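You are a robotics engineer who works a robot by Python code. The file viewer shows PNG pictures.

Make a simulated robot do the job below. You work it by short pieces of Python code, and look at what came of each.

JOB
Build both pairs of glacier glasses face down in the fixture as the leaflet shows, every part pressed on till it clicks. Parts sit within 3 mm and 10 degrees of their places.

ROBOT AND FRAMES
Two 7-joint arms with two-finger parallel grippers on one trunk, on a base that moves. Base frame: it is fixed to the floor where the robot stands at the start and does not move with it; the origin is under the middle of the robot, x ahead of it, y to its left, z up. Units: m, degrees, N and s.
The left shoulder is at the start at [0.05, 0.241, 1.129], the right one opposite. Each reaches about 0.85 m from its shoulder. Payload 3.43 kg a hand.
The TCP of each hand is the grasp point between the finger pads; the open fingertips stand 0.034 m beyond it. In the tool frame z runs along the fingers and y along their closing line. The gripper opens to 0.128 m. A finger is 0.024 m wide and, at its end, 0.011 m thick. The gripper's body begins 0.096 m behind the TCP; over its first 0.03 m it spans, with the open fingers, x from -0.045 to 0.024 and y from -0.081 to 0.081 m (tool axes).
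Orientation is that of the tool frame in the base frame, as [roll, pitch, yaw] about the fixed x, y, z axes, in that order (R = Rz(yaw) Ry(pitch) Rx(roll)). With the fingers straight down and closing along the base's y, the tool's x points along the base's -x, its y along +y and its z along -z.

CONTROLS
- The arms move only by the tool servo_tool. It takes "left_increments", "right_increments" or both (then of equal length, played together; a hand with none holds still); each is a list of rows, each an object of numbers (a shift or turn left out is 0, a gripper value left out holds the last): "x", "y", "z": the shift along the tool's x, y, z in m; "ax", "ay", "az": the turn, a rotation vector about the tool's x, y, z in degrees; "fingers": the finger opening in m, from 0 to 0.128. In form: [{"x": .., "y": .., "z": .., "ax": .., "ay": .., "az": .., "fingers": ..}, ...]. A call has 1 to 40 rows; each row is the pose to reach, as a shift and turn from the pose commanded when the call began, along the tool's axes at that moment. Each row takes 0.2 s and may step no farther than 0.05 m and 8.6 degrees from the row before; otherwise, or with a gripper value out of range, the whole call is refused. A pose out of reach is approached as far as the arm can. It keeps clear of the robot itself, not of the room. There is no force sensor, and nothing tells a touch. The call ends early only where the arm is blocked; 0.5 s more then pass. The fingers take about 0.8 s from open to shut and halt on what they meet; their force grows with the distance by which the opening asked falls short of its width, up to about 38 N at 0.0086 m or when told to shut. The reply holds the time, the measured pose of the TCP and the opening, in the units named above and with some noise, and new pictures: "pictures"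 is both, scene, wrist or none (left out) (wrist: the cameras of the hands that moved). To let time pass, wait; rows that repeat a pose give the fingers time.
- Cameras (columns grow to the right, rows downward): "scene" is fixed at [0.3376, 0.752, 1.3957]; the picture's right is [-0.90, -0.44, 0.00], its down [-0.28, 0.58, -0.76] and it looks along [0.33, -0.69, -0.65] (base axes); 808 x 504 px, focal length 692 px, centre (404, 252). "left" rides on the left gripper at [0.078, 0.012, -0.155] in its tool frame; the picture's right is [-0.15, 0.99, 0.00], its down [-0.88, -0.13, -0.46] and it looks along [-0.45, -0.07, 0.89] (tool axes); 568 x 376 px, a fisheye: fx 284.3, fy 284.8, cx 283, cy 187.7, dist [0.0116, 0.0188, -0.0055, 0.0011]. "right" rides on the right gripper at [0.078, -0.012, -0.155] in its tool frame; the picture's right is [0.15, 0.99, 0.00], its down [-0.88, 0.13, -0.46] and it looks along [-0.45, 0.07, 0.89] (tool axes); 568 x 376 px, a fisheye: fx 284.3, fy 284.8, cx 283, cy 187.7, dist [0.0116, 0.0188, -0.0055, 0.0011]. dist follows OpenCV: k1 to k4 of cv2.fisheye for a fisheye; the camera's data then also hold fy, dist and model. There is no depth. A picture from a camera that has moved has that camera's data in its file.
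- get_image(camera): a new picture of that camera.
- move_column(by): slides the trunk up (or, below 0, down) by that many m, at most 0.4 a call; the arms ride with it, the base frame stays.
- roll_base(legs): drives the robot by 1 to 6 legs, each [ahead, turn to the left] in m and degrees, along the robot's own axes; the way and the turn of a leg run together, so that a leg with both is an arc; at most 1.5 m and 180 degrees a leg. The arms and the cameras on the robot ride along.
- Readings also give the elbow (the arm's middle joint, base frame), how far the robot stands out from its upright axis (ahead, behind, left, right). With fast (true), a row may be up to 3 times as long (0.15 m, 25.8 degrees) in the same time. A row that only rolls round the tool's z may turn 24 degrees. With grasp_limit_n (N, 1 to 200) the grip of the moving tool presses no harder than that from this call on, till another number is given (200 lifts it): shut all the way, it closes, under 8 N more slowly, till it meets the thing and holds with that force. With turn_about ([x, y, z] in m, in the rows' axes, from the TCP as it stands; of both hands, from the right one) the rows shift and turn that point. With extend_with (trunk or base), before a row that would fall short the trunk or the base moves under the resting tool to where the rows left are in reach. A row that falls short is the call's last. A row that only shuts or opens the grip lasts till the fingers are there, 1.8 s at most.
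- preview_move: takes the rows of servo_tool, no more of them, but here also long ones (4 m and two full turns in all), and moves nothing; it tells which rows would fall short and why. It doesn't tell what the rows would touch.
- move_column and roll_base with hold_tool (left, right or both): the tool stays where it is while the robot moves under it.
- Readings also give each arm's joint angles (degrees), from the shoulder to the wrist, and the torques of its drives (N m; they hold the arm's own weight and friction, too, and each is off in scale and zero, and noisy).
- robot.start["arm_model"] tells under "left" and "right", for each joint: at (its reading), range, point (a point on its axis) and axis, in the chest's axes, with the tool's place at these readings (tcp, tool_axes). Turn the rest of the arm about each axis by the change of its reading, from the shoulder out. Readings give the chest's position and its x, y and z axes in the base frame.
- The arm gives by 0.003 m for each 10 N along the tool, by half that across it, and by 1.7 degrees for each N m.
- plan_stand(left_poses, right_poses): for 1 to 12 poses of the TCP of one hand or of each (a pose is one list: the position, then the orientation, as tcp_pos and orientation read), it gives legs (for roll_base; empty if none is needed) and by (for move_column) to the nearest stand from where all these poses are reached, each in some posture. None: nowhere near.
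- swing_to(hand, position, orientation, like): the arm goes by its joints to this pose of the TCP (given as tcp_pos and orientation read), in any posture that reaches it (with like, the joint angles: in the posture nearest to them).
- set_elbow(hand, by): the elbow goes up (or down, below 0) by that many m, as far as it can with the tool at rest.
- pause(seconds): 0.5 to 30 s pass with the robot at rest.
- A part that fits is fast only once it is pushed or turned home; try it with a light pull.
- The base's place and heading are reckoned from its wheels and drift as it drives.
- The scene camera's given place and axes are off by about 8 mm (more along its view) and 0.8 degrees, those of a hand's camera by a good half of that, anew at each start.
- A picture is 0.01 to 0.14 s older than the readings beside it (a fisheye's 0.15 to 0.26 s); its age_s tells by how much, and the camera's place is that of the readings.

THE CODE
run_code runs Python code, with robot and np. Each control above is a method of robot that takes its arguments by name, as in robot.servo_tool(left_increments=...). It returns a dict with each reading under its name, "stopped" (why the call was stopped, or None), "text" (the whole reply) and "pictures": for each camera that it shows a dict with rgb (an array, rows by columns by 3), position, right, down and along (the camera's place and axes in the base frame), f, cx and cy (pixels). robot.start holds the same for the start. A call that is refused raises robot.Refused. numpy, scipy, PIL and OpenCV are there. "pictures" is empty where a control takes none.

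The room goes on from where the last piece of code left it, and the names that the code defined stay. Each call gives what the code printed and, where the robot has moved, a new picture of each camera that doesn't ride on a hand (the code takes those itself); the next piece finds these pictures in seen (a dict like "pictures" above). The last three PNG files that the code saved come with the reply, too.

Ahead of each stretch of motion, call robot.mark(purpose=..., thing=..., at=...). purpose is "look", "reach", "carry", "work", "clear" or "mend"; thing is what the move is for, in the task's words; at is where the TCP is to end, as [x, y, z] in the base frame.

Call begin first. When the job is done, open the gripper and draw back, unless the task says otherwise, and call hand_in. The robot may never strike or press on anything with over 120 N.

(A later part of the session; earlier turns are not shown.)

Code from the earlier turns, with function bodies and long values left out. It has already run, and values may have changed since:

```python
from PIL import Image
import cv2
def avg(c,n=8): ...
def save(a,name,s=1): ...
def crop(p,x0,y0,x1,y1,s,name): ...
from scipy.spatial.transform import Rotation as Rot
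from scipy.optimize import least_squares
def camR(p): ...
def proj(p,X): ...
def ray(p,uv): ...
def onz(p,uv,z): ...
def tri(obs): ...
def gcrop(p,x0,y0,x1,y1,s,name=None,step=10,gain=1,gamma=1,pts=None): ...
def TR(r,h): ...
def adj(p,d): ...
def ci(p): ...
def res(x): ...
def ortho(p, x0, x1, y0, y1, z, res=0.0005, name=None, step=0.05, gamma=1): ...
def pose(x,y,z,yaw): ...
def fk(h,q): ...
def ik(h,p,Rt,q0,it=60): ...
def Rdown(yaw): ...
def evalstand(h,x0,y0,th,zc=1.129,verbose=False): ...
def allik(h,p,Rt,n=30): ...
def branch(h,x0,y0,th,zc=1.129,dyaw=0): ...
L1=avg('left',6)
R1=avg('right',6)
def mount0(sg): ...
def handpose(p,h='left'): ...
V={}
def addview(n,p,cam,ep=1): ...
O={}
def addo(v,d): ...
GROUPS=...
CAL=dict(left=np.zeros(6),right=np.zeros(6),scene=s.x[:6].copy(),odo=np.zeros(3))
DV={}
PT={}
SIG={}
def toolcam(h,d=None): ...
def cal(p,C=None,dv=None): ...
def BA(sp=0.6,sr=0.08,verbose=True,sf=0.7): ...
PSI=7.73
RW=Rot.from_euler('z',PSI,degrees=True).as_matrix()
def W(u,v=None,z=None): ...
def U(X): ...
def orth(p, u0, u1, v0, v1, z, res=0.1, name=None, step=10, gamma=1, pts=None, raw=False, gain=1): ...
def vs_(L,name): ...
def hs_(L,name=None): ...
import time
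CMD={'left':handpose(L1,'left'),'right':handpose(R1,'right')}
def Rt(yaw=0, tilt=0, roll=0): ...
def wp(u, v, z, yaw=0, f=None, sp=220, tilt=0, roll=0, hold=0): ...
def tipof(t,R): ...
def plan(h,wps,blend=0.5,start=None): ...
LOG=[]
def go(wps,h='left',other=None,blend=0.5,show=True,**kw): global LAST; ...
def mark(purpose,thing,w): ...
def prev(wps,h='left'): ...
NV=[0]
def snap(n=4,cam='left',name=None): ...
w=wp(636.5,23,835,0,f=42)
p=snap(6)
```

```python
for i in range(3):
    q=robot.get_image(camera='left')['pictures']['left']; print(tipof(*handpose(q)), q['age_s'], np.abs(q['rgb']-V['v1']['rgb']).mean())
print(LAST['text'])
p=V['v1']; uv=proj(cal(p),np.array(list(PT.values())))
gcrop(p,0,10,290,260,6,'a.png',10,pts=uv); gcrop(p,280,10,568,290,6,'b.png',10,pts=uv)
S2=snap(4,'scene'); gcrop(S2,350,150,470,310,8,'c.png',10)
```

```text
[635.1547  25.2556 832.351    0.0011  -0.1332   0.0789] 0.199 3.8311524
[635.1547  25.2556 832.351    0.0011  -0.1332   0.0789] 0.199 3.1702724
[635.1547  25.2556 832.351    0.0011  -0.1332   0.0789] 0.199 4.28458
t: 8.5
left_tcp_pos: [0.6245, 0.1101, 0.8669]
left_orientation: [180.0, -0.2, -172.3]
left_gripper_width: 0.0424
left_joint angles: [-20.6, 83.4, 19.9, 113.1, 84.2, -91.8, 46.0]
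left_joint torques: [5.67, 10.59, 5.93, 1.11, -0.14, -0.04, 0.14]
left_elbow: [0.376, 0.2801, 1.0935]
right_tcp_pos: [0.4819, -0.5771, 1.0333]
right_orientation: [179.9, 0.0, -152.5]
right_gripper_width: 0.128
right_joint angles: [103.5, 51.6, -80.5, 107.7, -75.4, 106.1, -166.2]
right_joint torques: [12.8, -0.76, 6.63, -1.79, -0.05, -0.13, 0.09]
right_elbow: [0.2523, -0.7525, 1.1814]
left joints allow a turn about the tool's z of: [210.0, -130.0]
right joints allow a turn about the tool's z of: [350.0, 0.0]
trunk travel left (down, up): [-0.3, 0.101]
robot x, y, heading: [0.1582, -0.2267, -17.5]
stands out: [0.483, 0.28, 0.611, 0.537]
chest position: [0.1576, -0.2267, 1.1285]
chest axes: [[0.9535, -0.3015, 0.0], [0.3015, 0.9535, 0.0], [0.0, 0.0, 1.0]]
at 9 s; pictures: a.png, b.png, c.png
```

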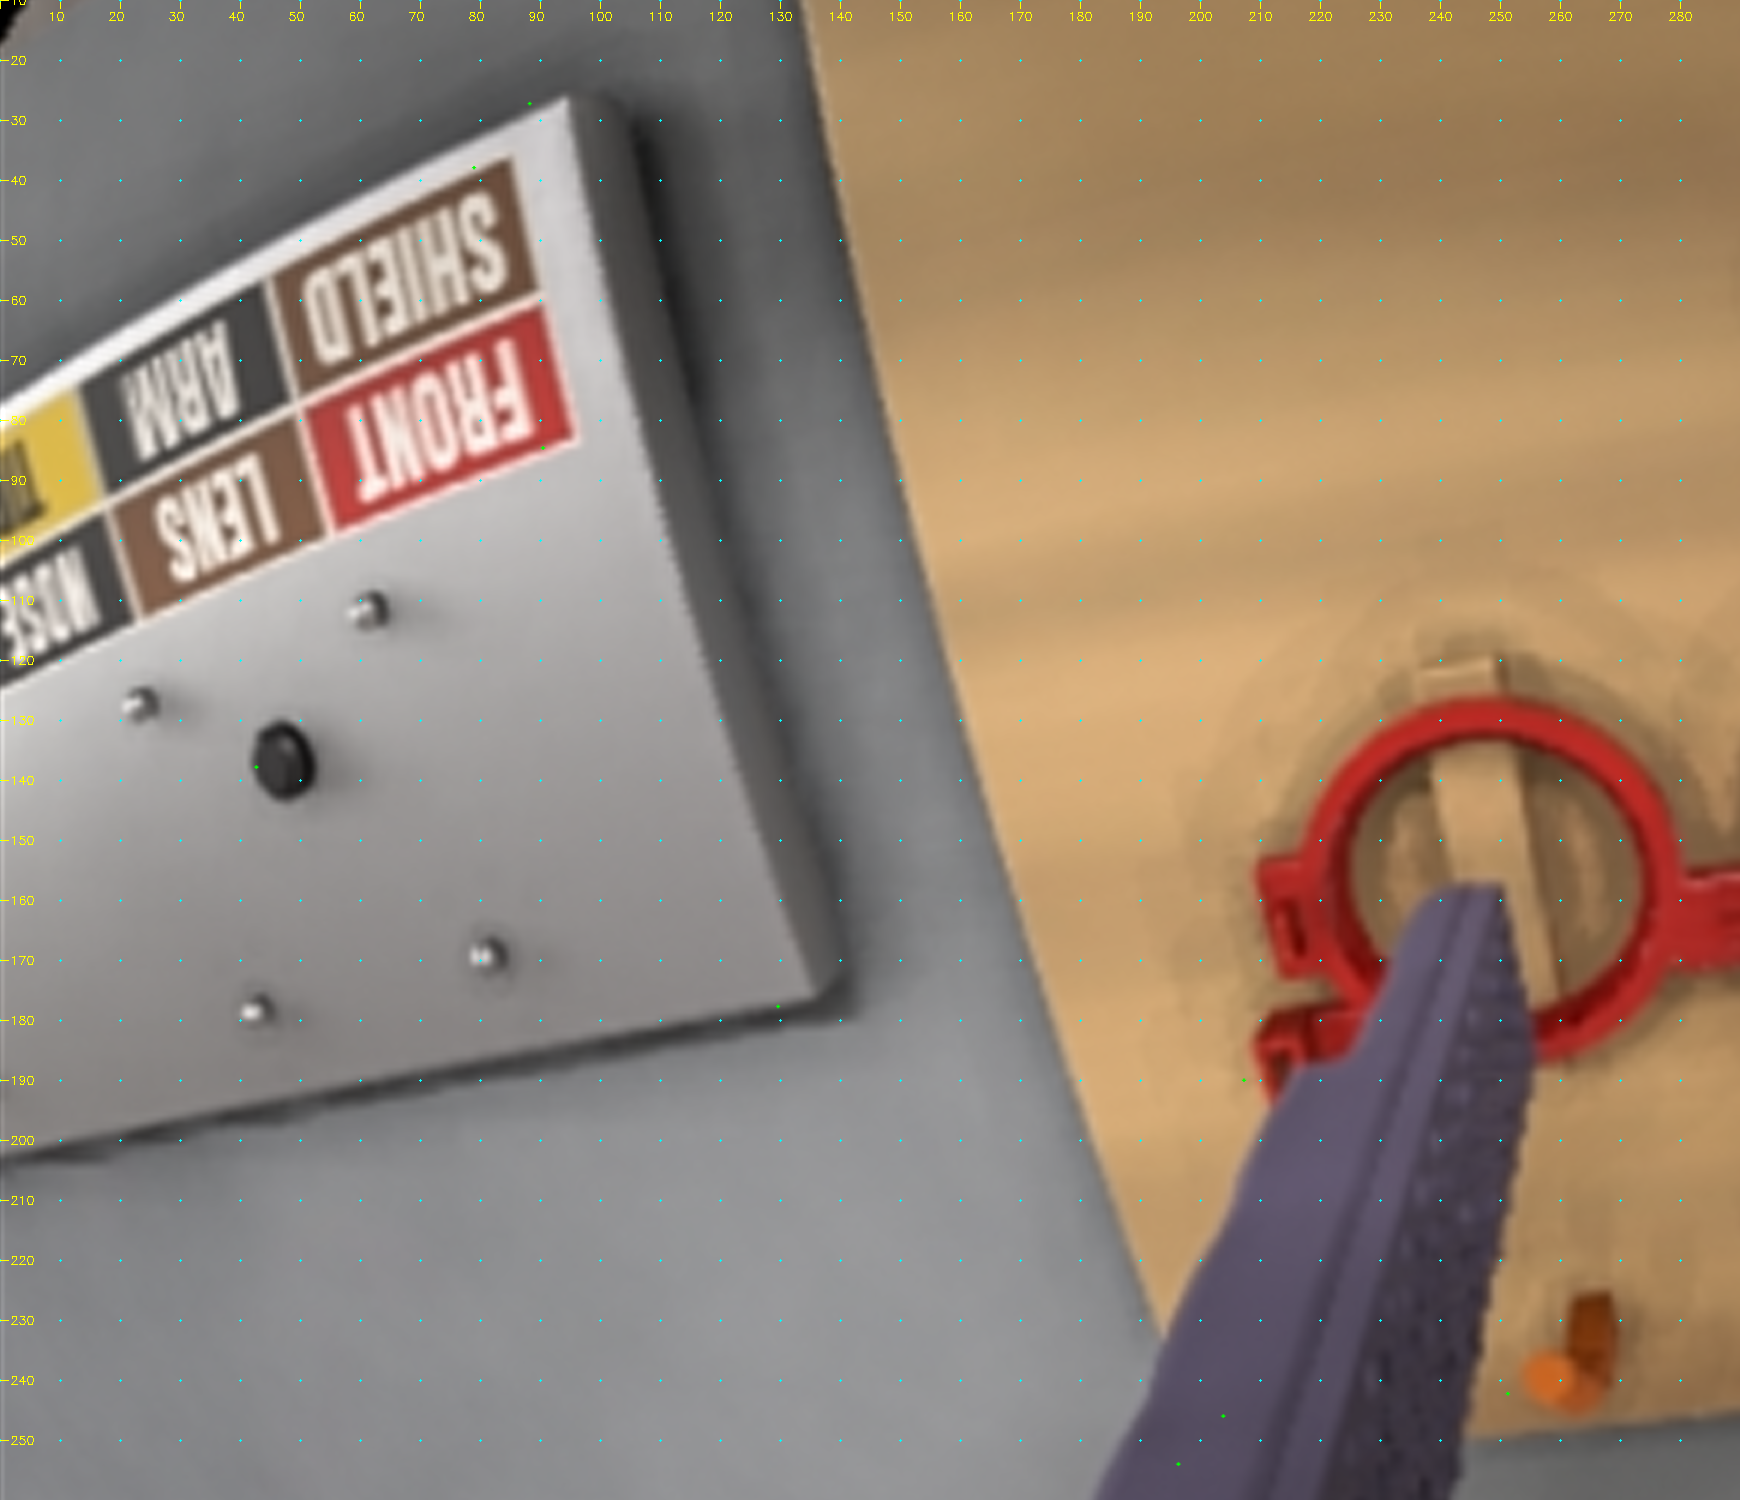

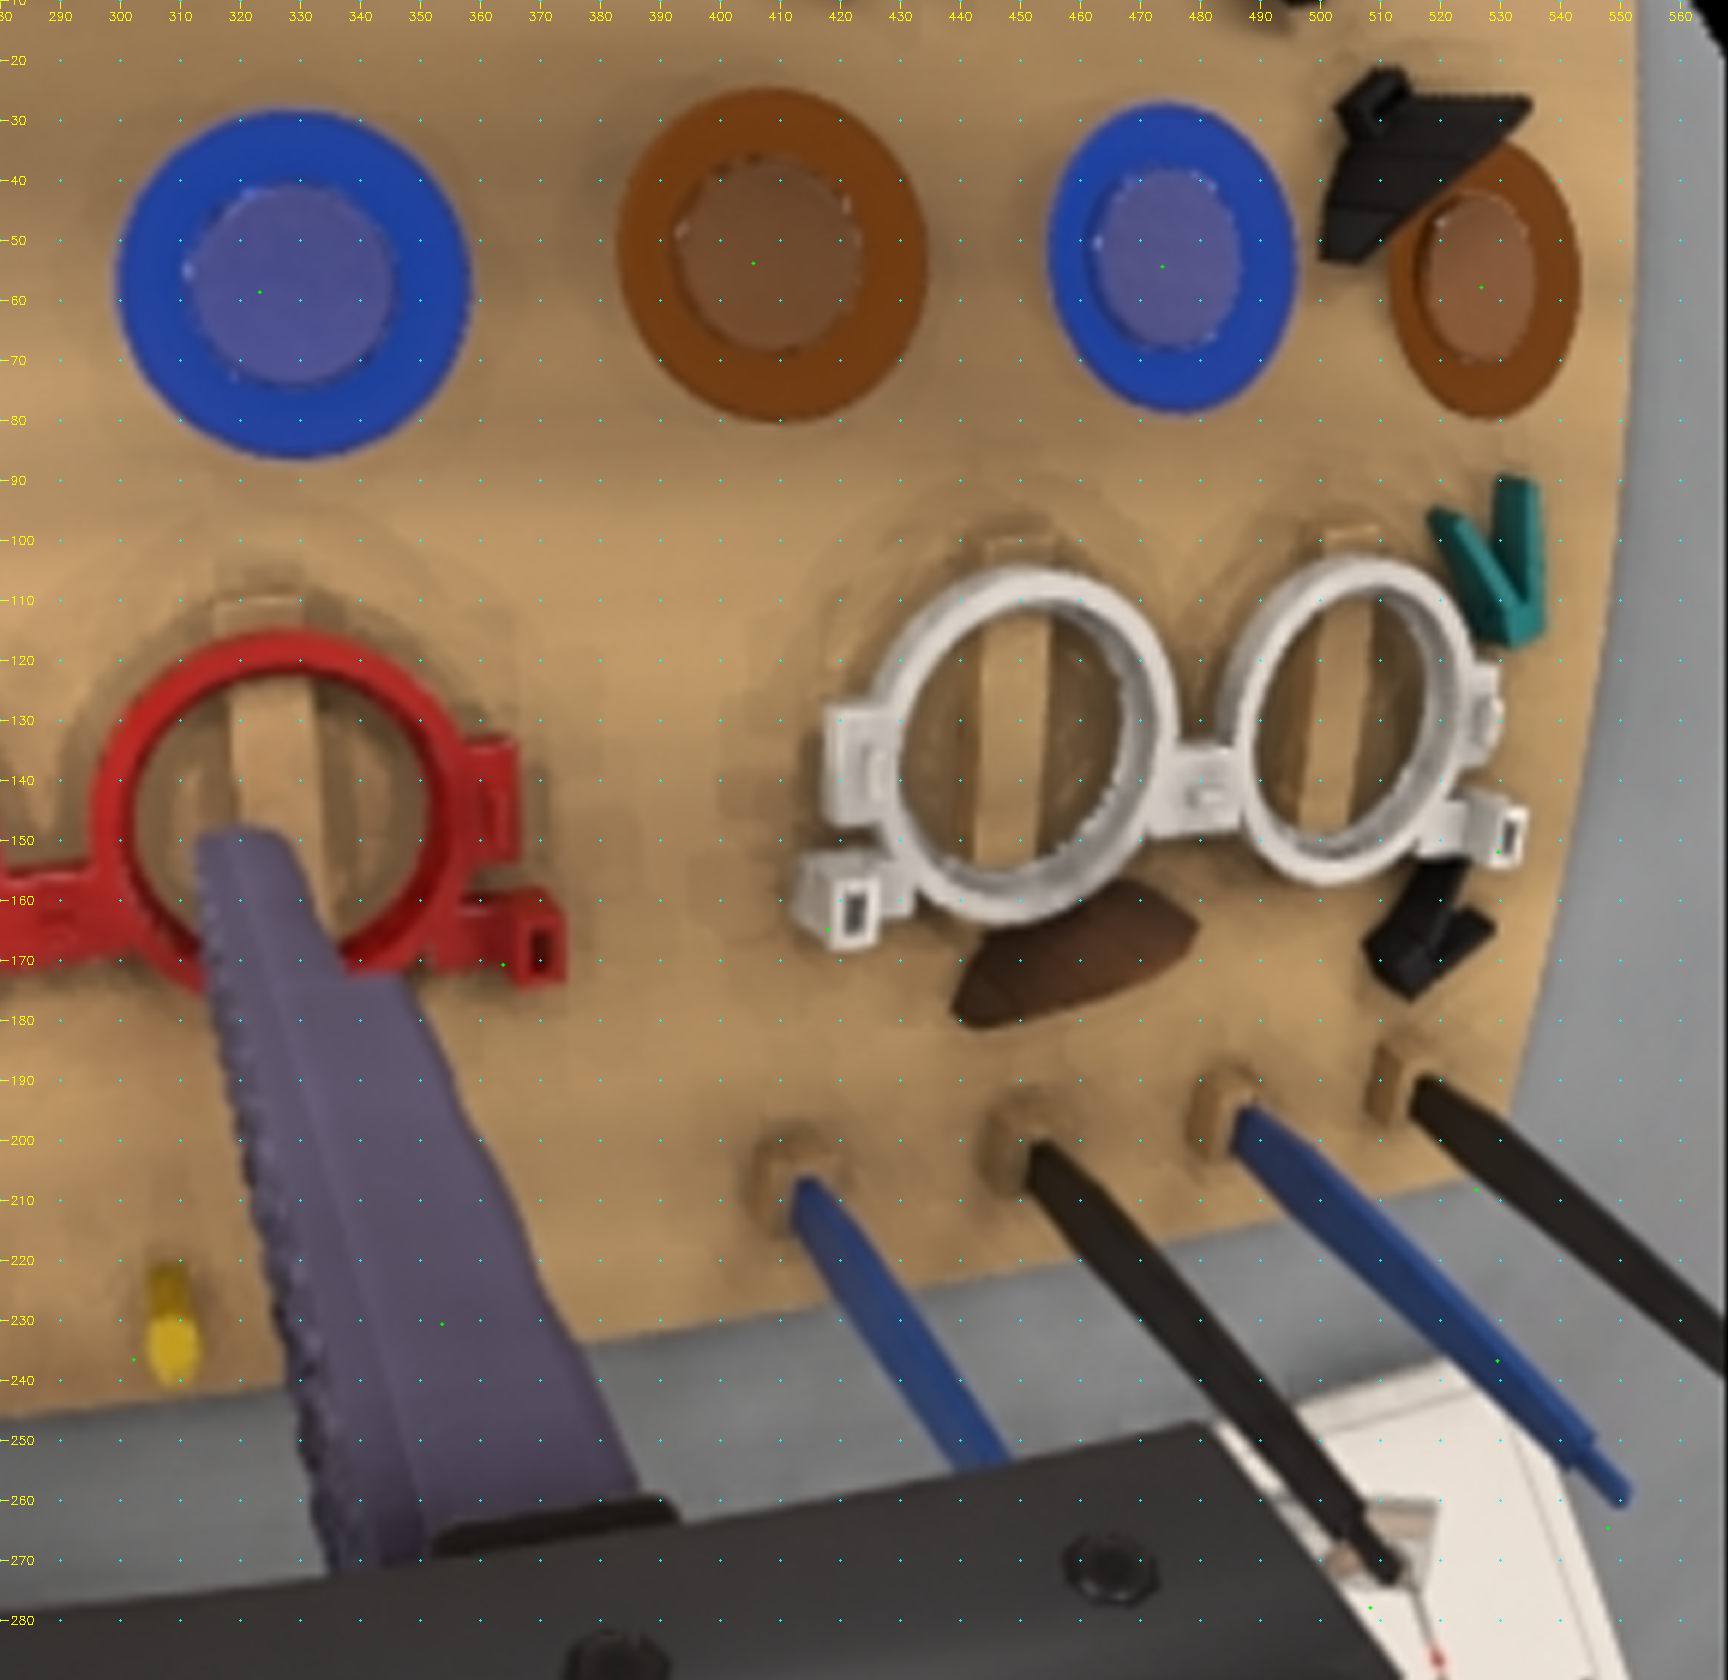

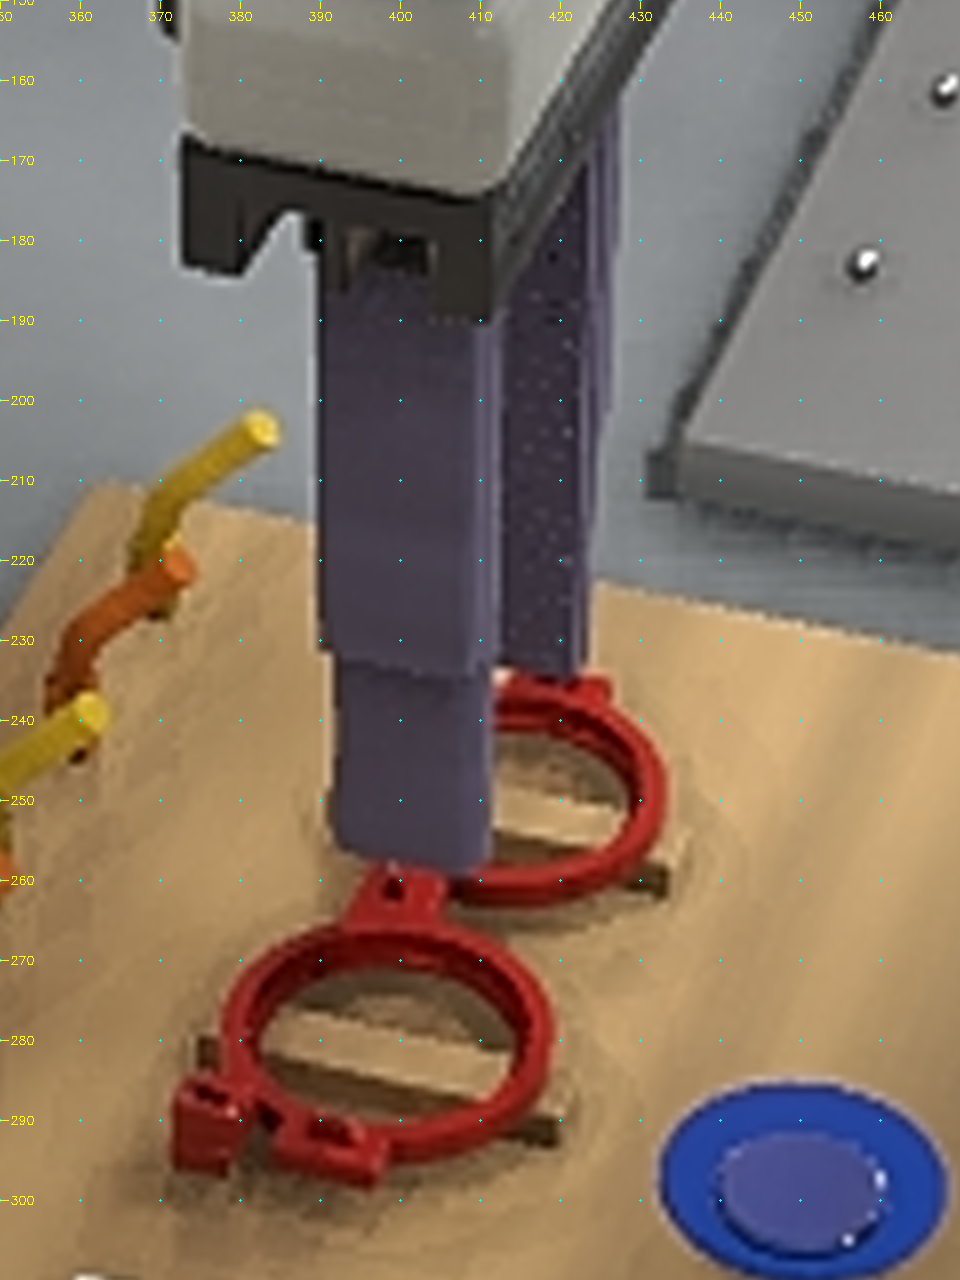

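```python
addo('v1',dict(fix_nl=(94.7,26),D1=(85.3,36),A1=(96.3,83.2),fix_fl=(135.9,176.2),peg1=(47.2,136.7),tip3=(258,239.5),tip2=(308.8,233.6),rhingeL=(370.1,167.6),whingeR=(422.4,162.2),whingeL=(531.7,149.3),lens_b1=(329,57.4),lens_br1=(408.8,52.5),lens_b2=(475.4,53),lens_br2=(527.3,56.2),arm3=(512.3,272.8),arm2=(550.6,259.8)))
for k in ['lens_b1','lens_br1','lens_b2','lens_br2','arm3','arm2']: SIG[(k,'v1')]=0.8
for sp,sr in [(0.7,0.08),(2.5,0.2)]:
    BA(sp,sr); print({k:U(PT[k]).round(1) for k in ['rhingeL','rhingeR','peg1','peg2','A1','tray_nr']})
```

```text
L0 rms 0.40 [ 0.77  0.09 -0.05 -0.    0.07 -0.02] [('rhingeL', (-0.3, 1.3)), ('fix_nl', (-1.1, 0.4)), ('B2', (-1.0, 0.5))]
R0 rms 0.46 [-0.66 -0.35  0.12  0.03 -0.02  0.04] [('rhingeL', (0.9, 0.3)), ('D1', (-1.2, -0.0))]
L1 rms 0.21 [ 0.92 -1.41  0.14  0.02 -0.   -0.05] []
R1 rms 0.23 [-0.    0.07  0.06 -0.   -0.   -0.04] []
v1 rms 0.15 [-2.32  0.52 -0.58  0.   -0.06  0.11] []
S rms 0.21 [0.] []
fing left (0.012, -0.064, 0.034) [ 0.1 -0.2]
fing left (-0.012, -0.064, 0.034) [0.7 1.2]
fing left (0.012, 0.064, 0.034) [-0.5 -0.9]
fing left (-0.012, 0.064, 0.034) [-0.6  0.3]
fing right (0.012, 0.064, 0.034) [ 0.3 -0.5]
fing right (-0.012, 0.064, 0.034) [0.1 1.5]
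{'left': array([ 1.14, -1.54,  3.93,  0.13, -0.33, -0.63]), 'right': array([-2.87,  1.55, -0.03,  0.2 , -0.08,  0.14]), 'scene': array([ 7.92, -2.98,  0.76,  0.73,  0.52, -0.45]), 'odo': array([-5.7 , -0.66, -0.44])}
sd left [0.63 0.66 1.04 0.16 0.14 0.16]
{'rhingeL': array([654.6,  92. , 806.5]), 'rhingeR': array([655.3, -40.1, 806.7]), 'peg1': array([ 577.1, -214.7,  796.7]), 'peg2': array([ 577.6, -395.1,  796.7]), 'A1': array([ 544.3, -131.5,  795.2]), 'tray_nr': array([472.1, -84.6, 783.8])}
L0 rms 0.40 [ 1.45  0.33 -0.51  0.01  0.06 -0.01] [('rhingeL', (-0.3, 1.4)), ('fix_nl', (-1.2, 0.4)), ('B2', (-1.1, 0.5))]
R0 rms 0.42 [-1.39 -1.2   0.52  0.02  0.03  0.07] [('rhingeL', (1.0, 0.2)), ('D1', (-1.0, 0.0))]
L1 rms 0.19 [ 2.2  -1.42  0.03 -0.01 -0.08 -0.09] []
R1 rms 0.22 [ 0.09  0.3   0.37  0.05 -0.03 -0.05] []
v1 rms 0.13 [-2.09  0.87 -0.78  0.05 -0.06  0.12] []
S rms 0.21 [0.] []
fing left (0.012, -0.064, 0.034) [-0.  -0.3]
fing left (-0.012, -0.064, 0.034) [0.6 1.2]
fing left (0.012, 0.064, 0.034) [-0.1 -1. ]
fing left (-0.012, 0.064, 0.034) [-0.3  0.3]
fing right (0.012, 0.064, 0.034) [ 0.1 -0.7]
fing right (-0.012, 0.064, 0.034) [-0.1  1.3]
{'left': array([ 1.12, -1.33,  4.46,  0.19, -0.34, -0.66]), 'right': array([-2.95,  1.41,  0.07,  0.1 , -0.02,  0.11]), 'scene': array([ 7.44, -2.81,  0.91,  0.73,  0.53, -0.51]), 'odo': array([-5.39, -1.22, -0.42])}
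sd left [0.73 0.81 0.92 0.21 0.18 0.21]
{'rhingeL': array([654.9,  92.2, 806.3]), 'rhingeR': array([655.6, -39.9, 806.5]), 'peg1': array([ 577.5, -214.6,  796.5]), 'peg2': array([ 578.1, -395. ,  796.6]), 'A1': array([ 544.6, -131.4,  795.1]), 'tray_nr': array([472.3, -84.8, 783.7])}
at 9 s; pictures: none, as the robot has not moved
```

```python
def hand(p):
    # hand pose in the map, from the calibrated and registered camera
    q=cal(p); tc=toolcam(p['cam']); R=camR(q)@camR(tc).T; return q['position']-R@tc['position'],R
def tip(p): return tipof(*hand(p))
print(tip(V['v1']))
for k,v in PT.items(): print(k,U(v).round(1),end='; ')
def draw(b,q,x0,y0,s,polys,col=(0,255,0)):
    for P_ in polys:
        uv=(proj(q,P_)-[x0,y0])*s
        cv2.polylines(b,[np.round(uv*16).astype(np.int32)],False,col,1,cv2.LINE_AA,4)
    return b
def circ(u,v,z,r,a0=0,a1=360,n=73):
    a=np.radians(np.linspace(a0,a1,n)); return W(u+r*np.cos(a),v+r*np.sin(a),z)
def view(p,c,half,s,polys=(),gamma=0.8,gain=1,step=10,name=None):
    q=cal(p); uv=proj(q,W(*c)) if len(c)==3 else c; hx,hy=(half,half) if np.isscalar(half) else half
    x0,y0=round(uv[0]-hx),round(uv[1]-hy)
    b=gcrop(p,x0,y0,x0+2*hx,y0+2*hy,s,None,step,gain,gamma); draw(b,q,x0,y0,s,polys)
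    if name: Image.fromarray(b).save(name)
    return b
def fingers(t,R,w):
    out=[]
    for sg in(-1,1):
        a=w/2e3*sg; b=(w/2e3+0.011)*sg
        out.append(t+np.array([[.012,a,0],[.012,a,.034],[-.012,a,.034],[-.012,a,0]])@R.T)
        out.append(t+np.array([[.012,a,.034],[.012,b,.034],[-.012,b,.034],[-.012,a,.034]])@R.T)
    return out
F=fingers(*hand(V['v1']),42.4)
hs_([view(S2,(405,250),(30,35),12,F),view(V['v1'],(283,160),(55,35),9,F)],'a.png')
vs_([orth(V[n],600,675,-55,105,797.7,0.1,gamma=0.8,step=5) for n in ['v1','S']],'b.png')
```

```text
[635.0839  22.975  833.3835  -0.1346  -0.1811   0.0691]
tray_nr [472.3 -84.8 783.7]; tray_nl [470.9 315.8 783.8]; tray_fl [740.3 315.7 783.9]; lens_b2 [564.1 200.  793.2]; lens_br1 [564.4 133.9 793.2]; lens_br2 [563.8 266.1 793.2]; whingeL [654.4 272.7 806.4]; whingeR [655.3 140.2 806.5]; rhingeL [654.9  92.2 806.3]; arm1 [710.8 276.6 899.2]; arm2 [711.  231.6 899.3]; arm3 [711.2 186.8 899.3]; tip1 [696.   77.4 830.1]; tip2 [695.7  35.3 830.2]; tip3 [696.3  -6.8 830.2]; peg1 [ 577.5 -214.6  796.5]; fix_nl [ 494.9 -120.1  794.6]; A1 [ 544.6 -131.4  795.1]; B1 [ 544.7 -297.7  794.9]; C1 [ 500.2 -298.5  794.9]; D1 [ 500.3 -132.   795.1]; A2 [ 545.3 -310.6  795. ]; B2 [ 545.7 -478.5  794.8]; C2 [ 501.3 -478.2  795. ]; D2 [ 501.2 -312.3  795. ]; fix_fl [ 638.3 -119.3  794.7]; fix_fr [ 639.  -489.4  794.9]; fix_nr [ 495.9 -489.8  794.9]; peg2 [ 578.1 -395.   796.6]; rhingeR [655.6 -39.9 806.5]; tip4 [696.2 -48.5 830.2]; arm4 [711.3 142.  899.3]; tray_fr [741.2 -83.1 783.9]; leaf_bl [793.  346.6 781. ]; leaf_br [800.3 -74.8 782. ]; lens_b1 [564.4  67.8 793.3];
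at 9 s; pictures: a.png, b.png
```

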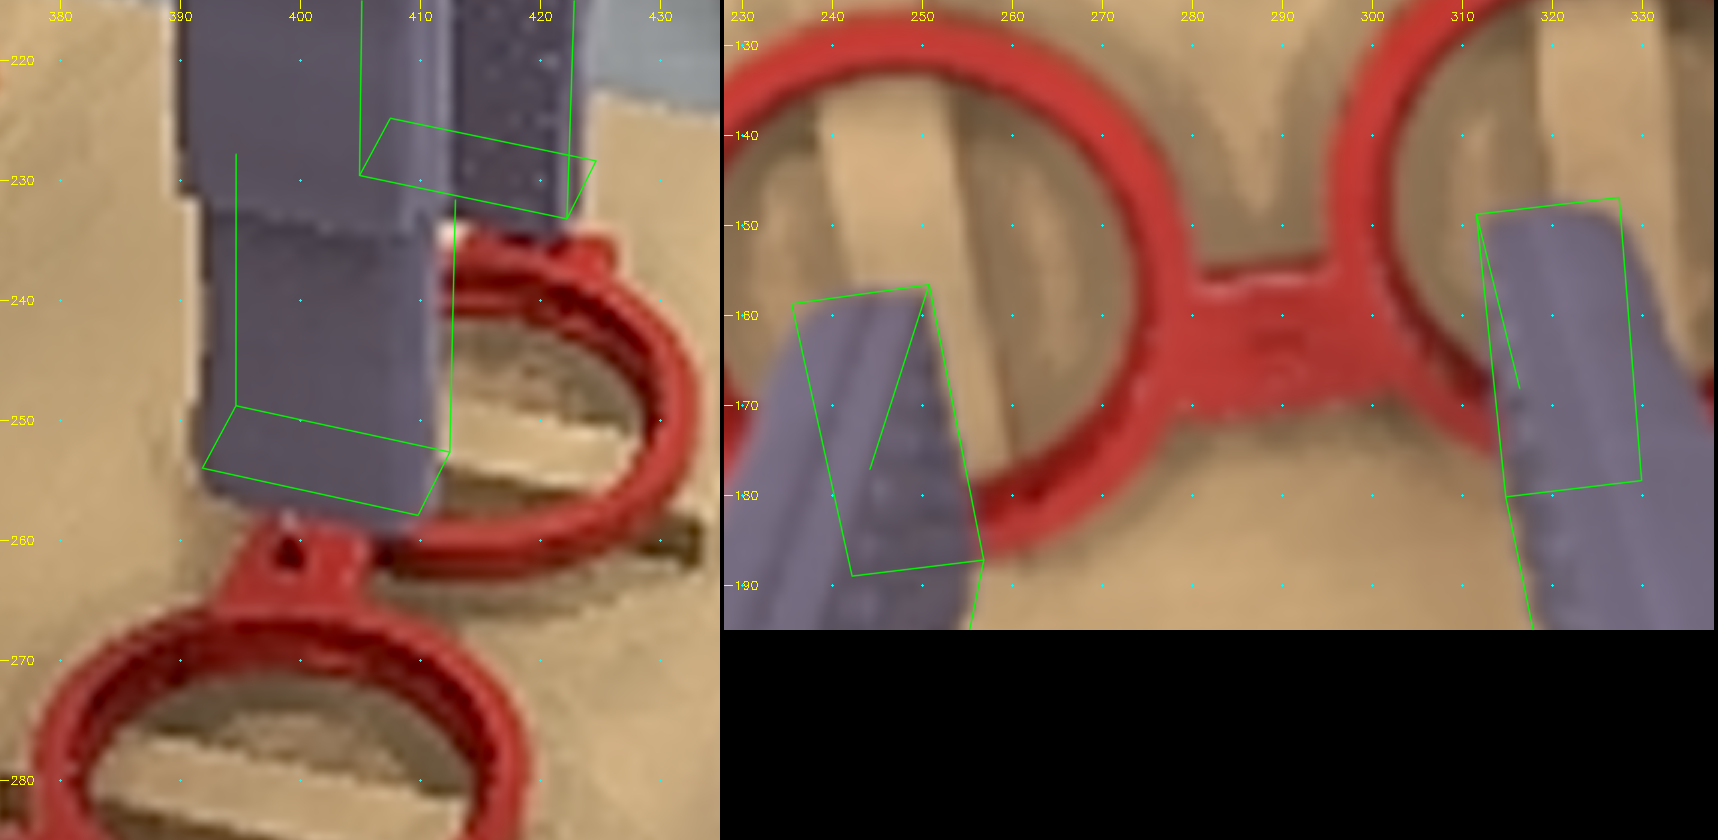

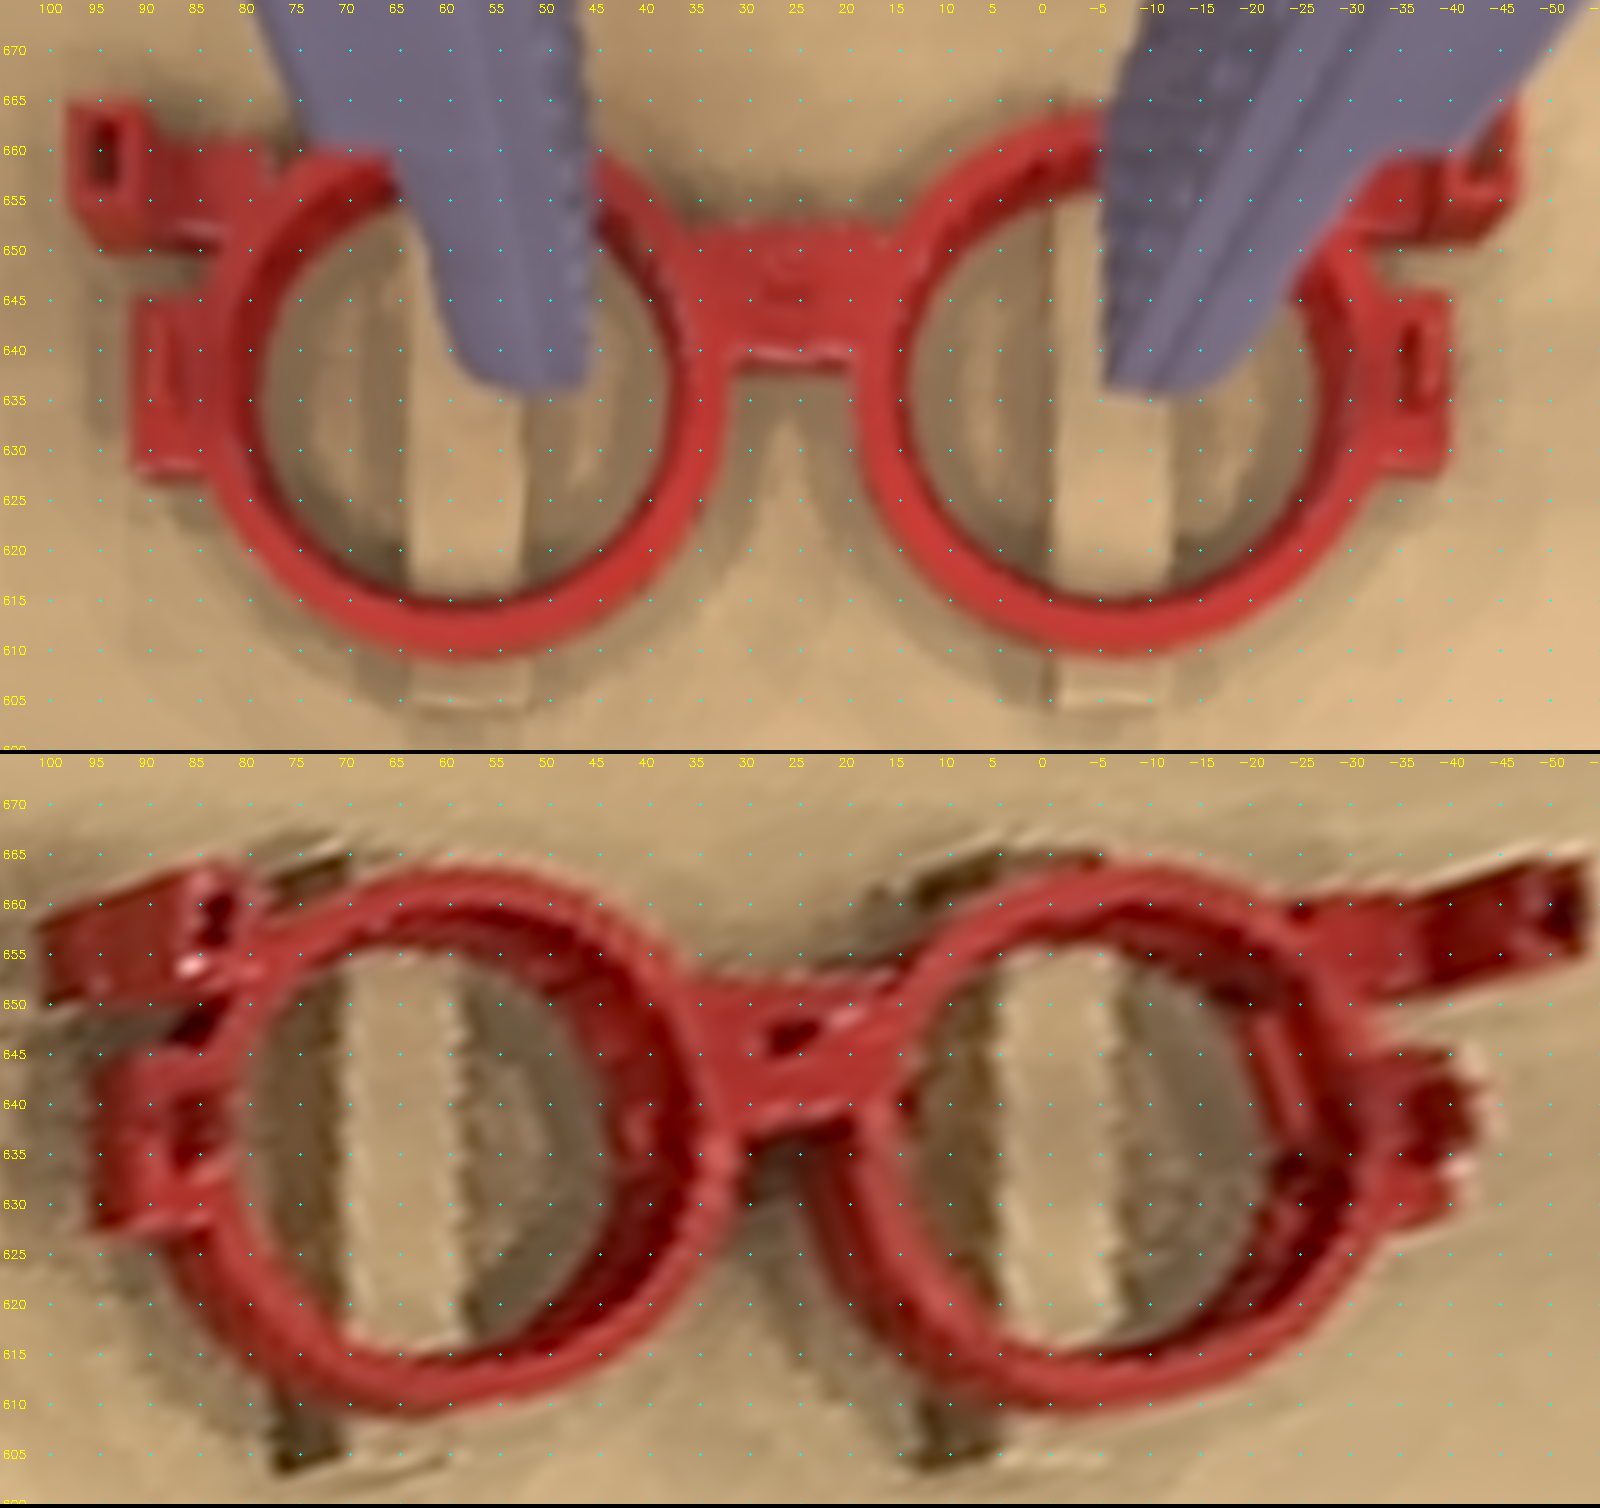

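```python
FING=[('left',1,-1,127.9,(193.6,165.2)),('left',-1,-1,127.9,(201.3,192.7)),('left',1,1,127.9,(372.2,143)),('left',-1,1,127.9,(372.8,173)),
      ('left',1,-1,42.4,(250.4,157.2)),('left',1,1,42.4,(312.1,149.6)),('left',-1,-1,42.4,(256.4,186.3)),
      ('right',1,1,128,(374.7,162.8)),('right',-1,1,128,(366.6,189.3))]
SF=[('v1',1,-1,42.4,(422.2,234.7))]
CAL['fing']=np.array([0.5,11.3,33.5])
def fpt(C,sx,sy,w): return np.array([sx*C['fing'][1],sy*(w/2+C['fing'][0]),C['fing'][2]])*1e-3
def BA(sp=1.8,sr=0.15,verbose=True,sf=0.3,only=None):
    ks=[k for k in O if len(O[k])>=2]; vs=[v for v in V if V[v]['cam']!='scene' and any(v in O[k] for k in ks)]
    for k in ks:
        if k not in PT: PT[k]=tri([(cal(V[v]),uv) for v,uv in O[k].items()])[0]
    idx={v:[i for i,k in enumerate(ks) if v in O[k]] for v in vs+['S']}; UV={v:np.array([O[ks[i]][v] for i in idx[v]]) for v in idx}
    SG={v:np.array([SIG.get((ks[i],v),0.4) for i in idx[v]])[:,None] for v in idx}
    x0=np.r_[CAL['left'],CAL['right'],CAL['scene'],CAL['odo'],CAL['fing'],np.ravel([DV.get(v,np.zeros(6)) for v in vs]),np.ravel([PT[k] for k in ks])*1e3]
    n=24+6*len(vs)
    def un(x): return dict(left=x[:6],right=x[6:12],scene=x[12:18],odo=x[18:21],fing=x[21:24]),dict(zip(vs,x[24:n].reshape(-1,6))),x[n:].reshape(-1,3)*1e-3
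    GI=[[ks.index(k) for k in g if k in ks] for g in GROUPS]
    def f(x,rep=False):
        C,D,X=un(x); r=[]; Q={}
        for v in idx:
            Q[v]=cal(V[v],C,D.get(v,np.zeros(6))); e=proj(Q[v],X[idx[v]])-UV[v]; r.append((e/SG[v]).ravel())
            if rep: print(v,len(e),'rms %.2f'%np.sqrt((e**2).mean()),D.get(v,np.zeros(1)).round(2),[(ks[i],tuple(ee.round(1).tolist())) for i,ee in zip(idx[v],e) if np.abs(ee).max()>0.9])
        TC={h:toolcam(h,C[h]) for h in('left','right')}; E=[]
        for h,sx,sy,w,uv in FING:
            e=proj(TC[h],fpt(C,sx,sy,w))-uv; r.append(e/sf); E.append(e.round(1).tolist())
        for v,sx,sy,w,uv in SF:
            R=camR(Q[v])@camR(TC['left']).T; e=proj(Q['S'],Q[v]['position']+R@(fpt(C,sx,sy,w)-TC['left']['position']))-uv; r.append(e/0.35); E.append(e.round(1).tolist())
        if rep: print('fingers',E)
        r+=[x[:6]/[3,3,4,.4,.4,.4],x[6:12]/[3,3,4,.4,.4,.4],x[12:18]/[10,10,10,.8,.8,.8],x[18:21]/[10,10,1],(x[21:24]-[0,12,34])/[0.7,1,0.4]]
        r.append((x[24:n].reshape(-1,6)/[sp,sp,sp,sr,sr,sr]).ravel())
        for g in GI:
            if len(g)>1: z=X[g,2]; r.append((z-z.mean())/0.0002)
        return np.concatenate(r)
    s=least_squares(f,x0,loss='soft_l1',f_scale=1.5,max_nfev=15); C,D,X=un(s.x)
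    CAL.update(C); DV.update(D); PT.update(zip(ks,X))
    if verbose:
        f(s.x,True); print({k:v.round(2) for k,v in CAL.items()})
        cov=np.linalg.inv(s.jac.T@s.jac); print('sd left',np.sqrt(np.diag(cov))[:6].round(2))
BA()
print(tip(V['v1'])); print({k:U(PT[k]).round(1) for k in ['rhingeL','rhingeR','peg1','peg2','A1','tray_nr']})
def rims(u,v,z,yaw=0,rs=((27.3,0),(23.3,0),(20.7,-4)),d=32.7):
    a=np.radians(yaw); return [circ(u-sg*d*np.sin(a),v+sg*d*np.cos(a),z+dz,r) for sg in(-1,1) for r,dz in rs]
hc=(U(PT['rhingeL'])+U(PT['rhingeR']))/2; print(hc)
M=rims(hc[0]-18.7,hc[1],hc[2]-9)
vs_([view(V['v1'],hc-[15,0,9],(90,42),9,M),view(V['S'],hc-[15,0,9],(45,40),11,M)],'a.png')
```

```text
L0 22 rms 0.40 [ 0.89 -0.   -0.27  0.02  0.07  0.01] [('rhingeL', (-0.3, 1.3)), ('fix_nl', (-1.1, 0.4)), ('B2', (-1.0, 0.5))]
R0 10 rms 0.42 [-0.95 -0.62  0.51  0.01  0.03  0.05] [('rhingeL', (0.9, 0.1)), ('D1', (-1.1, -0.0))]
L1 28 rms 0.20 [ 1.81 -1.61  0.22 -0.   -0.05 -0.06] []
R1 20 rms 0.24 [ 0.6   0.8   0.41  0.02 -0.01 -0.05] []
v1 16 rms 0.16 [-2.77  0.39 -1.39  0.02 -0.05  0.16] []
S 36 rms 0.22 [0.] []
fingers [[0.1, 0.0], [0.2, 0.1], [0.1, 0.0], [-0.2, -0.3], [0.1, 0.0], [0.1, -0.1], [-0.2, -0.0], [-0.0, -0.3], [0.0, 0.3], [-0.6, -0.9]]
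{'left': array([ 1.01, -1.12,  3.57,  0.2 , -0.29, -0.86]), 'right': array([-2.86,  1.86, -0.08,  0.09,  0.05, -0.05]), 'scene': array([10.67, -4.56,  3.14,  0.73,  0.41, -0.63]), 'odo': array([-5.56, -2.48, -0.45]), 'fing': array([ 0.42, 11.44, 33.98])}
sd left [0.5  0.66 0.84 0.18 0.13 0.09]
[634.3876  22.4196 833.7508  -0.1647  -0.1476   0.0514]
{'rhingeL': array([653.4,  91.5, 808.4]), 'rhingeR': array([654.5, -40.1, 808.6]), 'peg1': array([ 577.2, -214.4,  798.7]), 'peg2': array([ 578.4, -394.2,  798.7]), 'A1': array([ 544.2, -131.6,  797.2]), 'tray_nr': array([472. , -85.4, 785.9])}
[653.9465  25.6817 808.5019]
at 9 s; pictures: a.png
```

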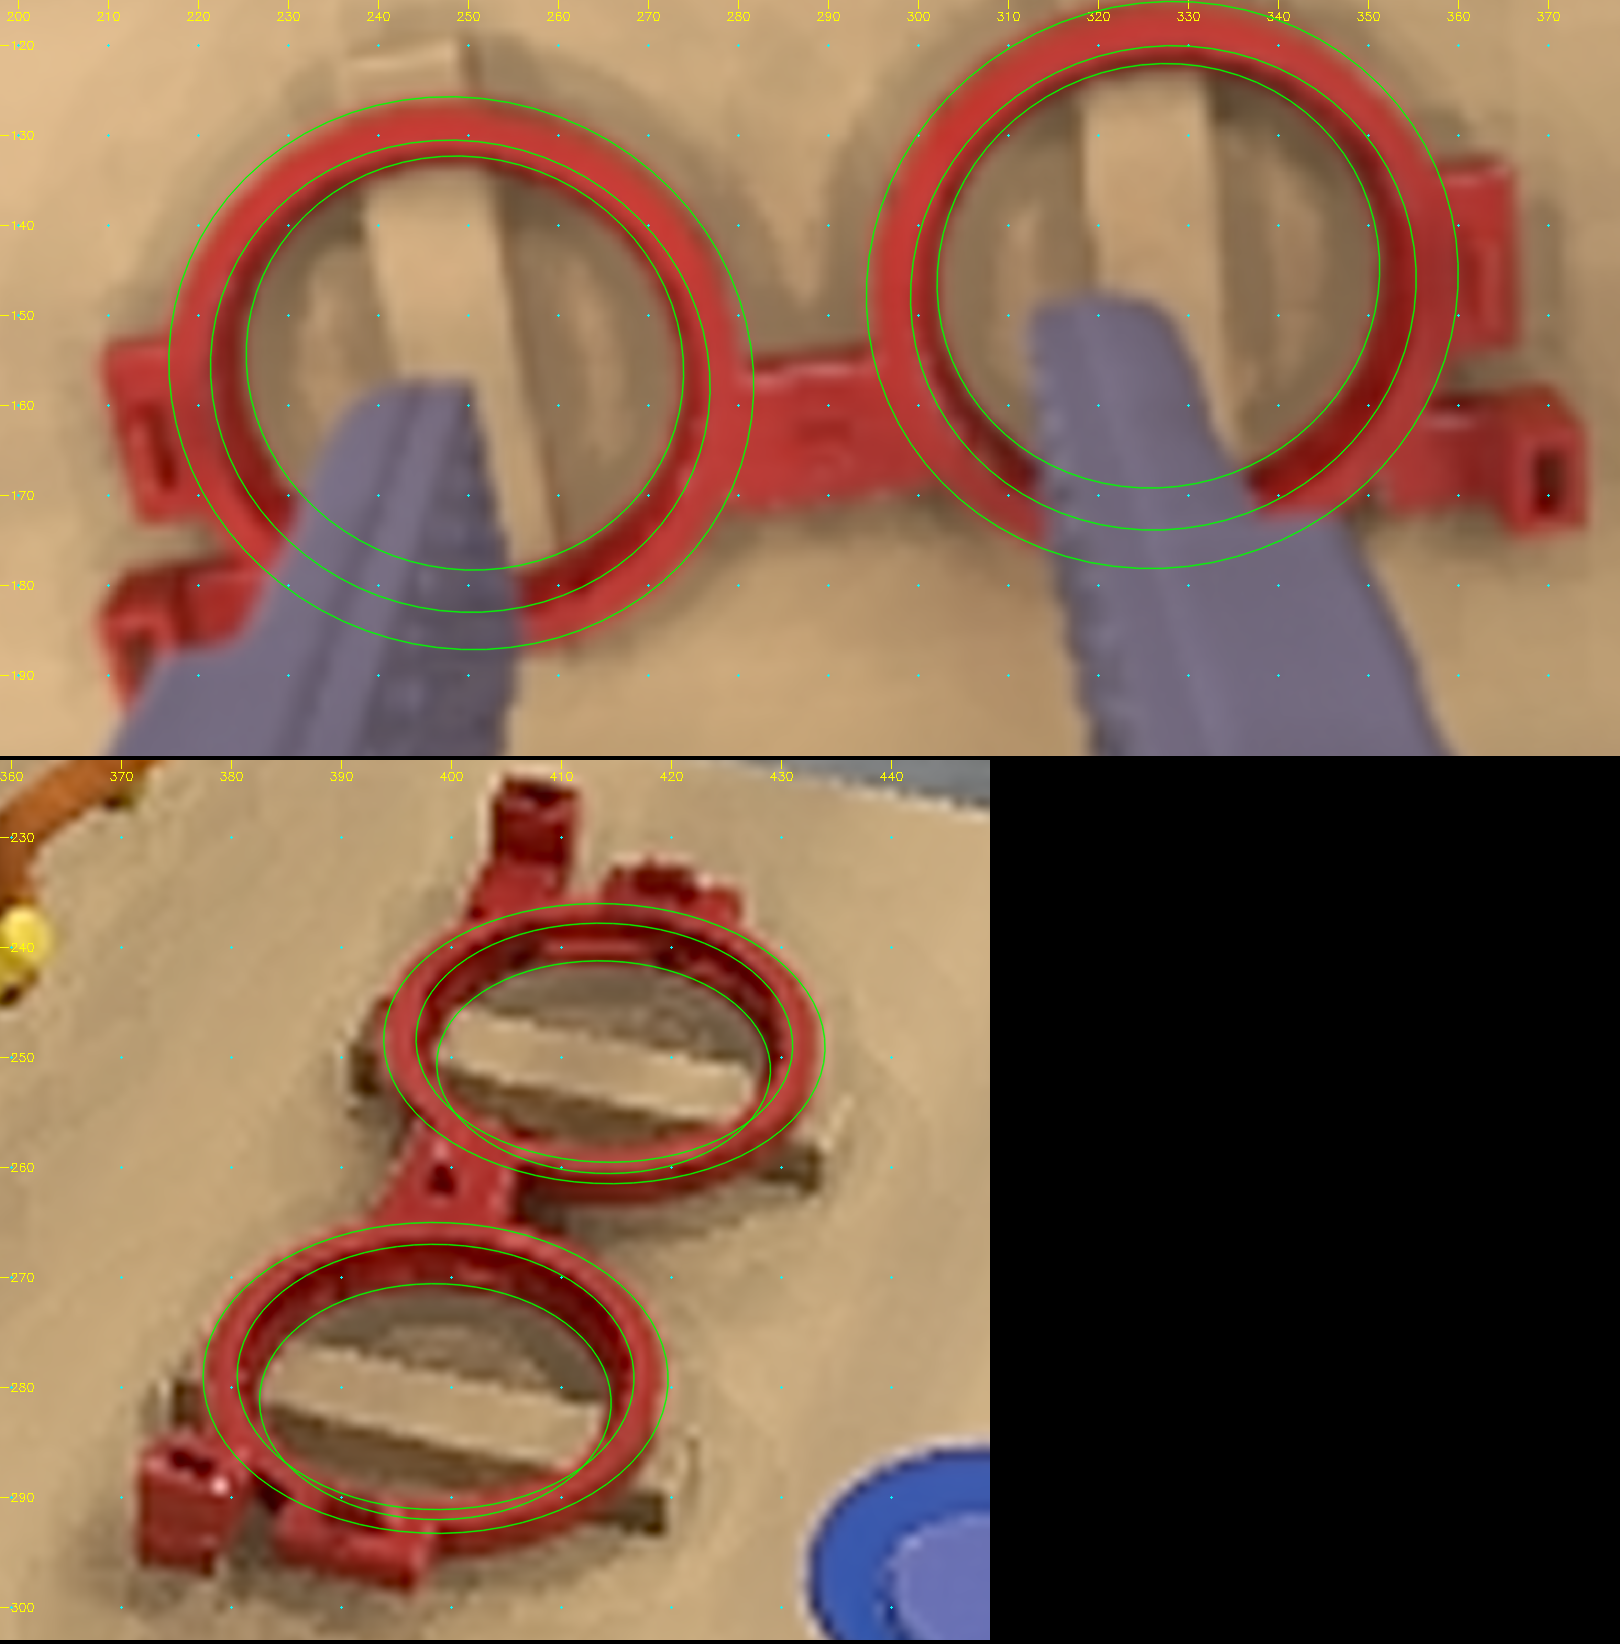

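```python
def sync(p,rot=False):
    t,R=hand(p); Rc=R if rot else CMD[p['cam']][1]; CMD[p['cam']]=(t+R[:,2]*0.034-Rc[:,2]*0.034,Rc)
sync(V['v1'])
w=wp(635.6,25.6,796.5,0.3,sp=50)
mark("reach","red front",w)
go([w])
p=snap(6); S3=snap(4,'scene'); print(p['name'])
uv=proj(cal(p),np.array(list(PT.values())))
gcrop(p,0,0,290,260,6,'a.png',10,pts=uv); gcrop(p,280,0,568,290,6,'b.png',10,pts=uv)
view(S3,(405,262),(45,40),14,fingers(*CMD['left'],42.4),name='c.png');
```

```text
t 10.3 rows 7 cmd [635.6  25.6 796.5   0.3  -0.    0. ] read [634.7  26.3 797.    0.5  -0.2   0.2] w 0.0424 q [-24.5, 85.7, 15.7, 111.5, 83.2, -83.3, 46.1] chest 1.1286
v3 cam-tip [637.63  26.3  797.01   0.39  -0.16   0.03] minus cmd [ 2.03  0.7   0.51  0.09 -0.16  0.03]
v3
at 10 s; pictures: scene, a.png, b.png, c.png
```

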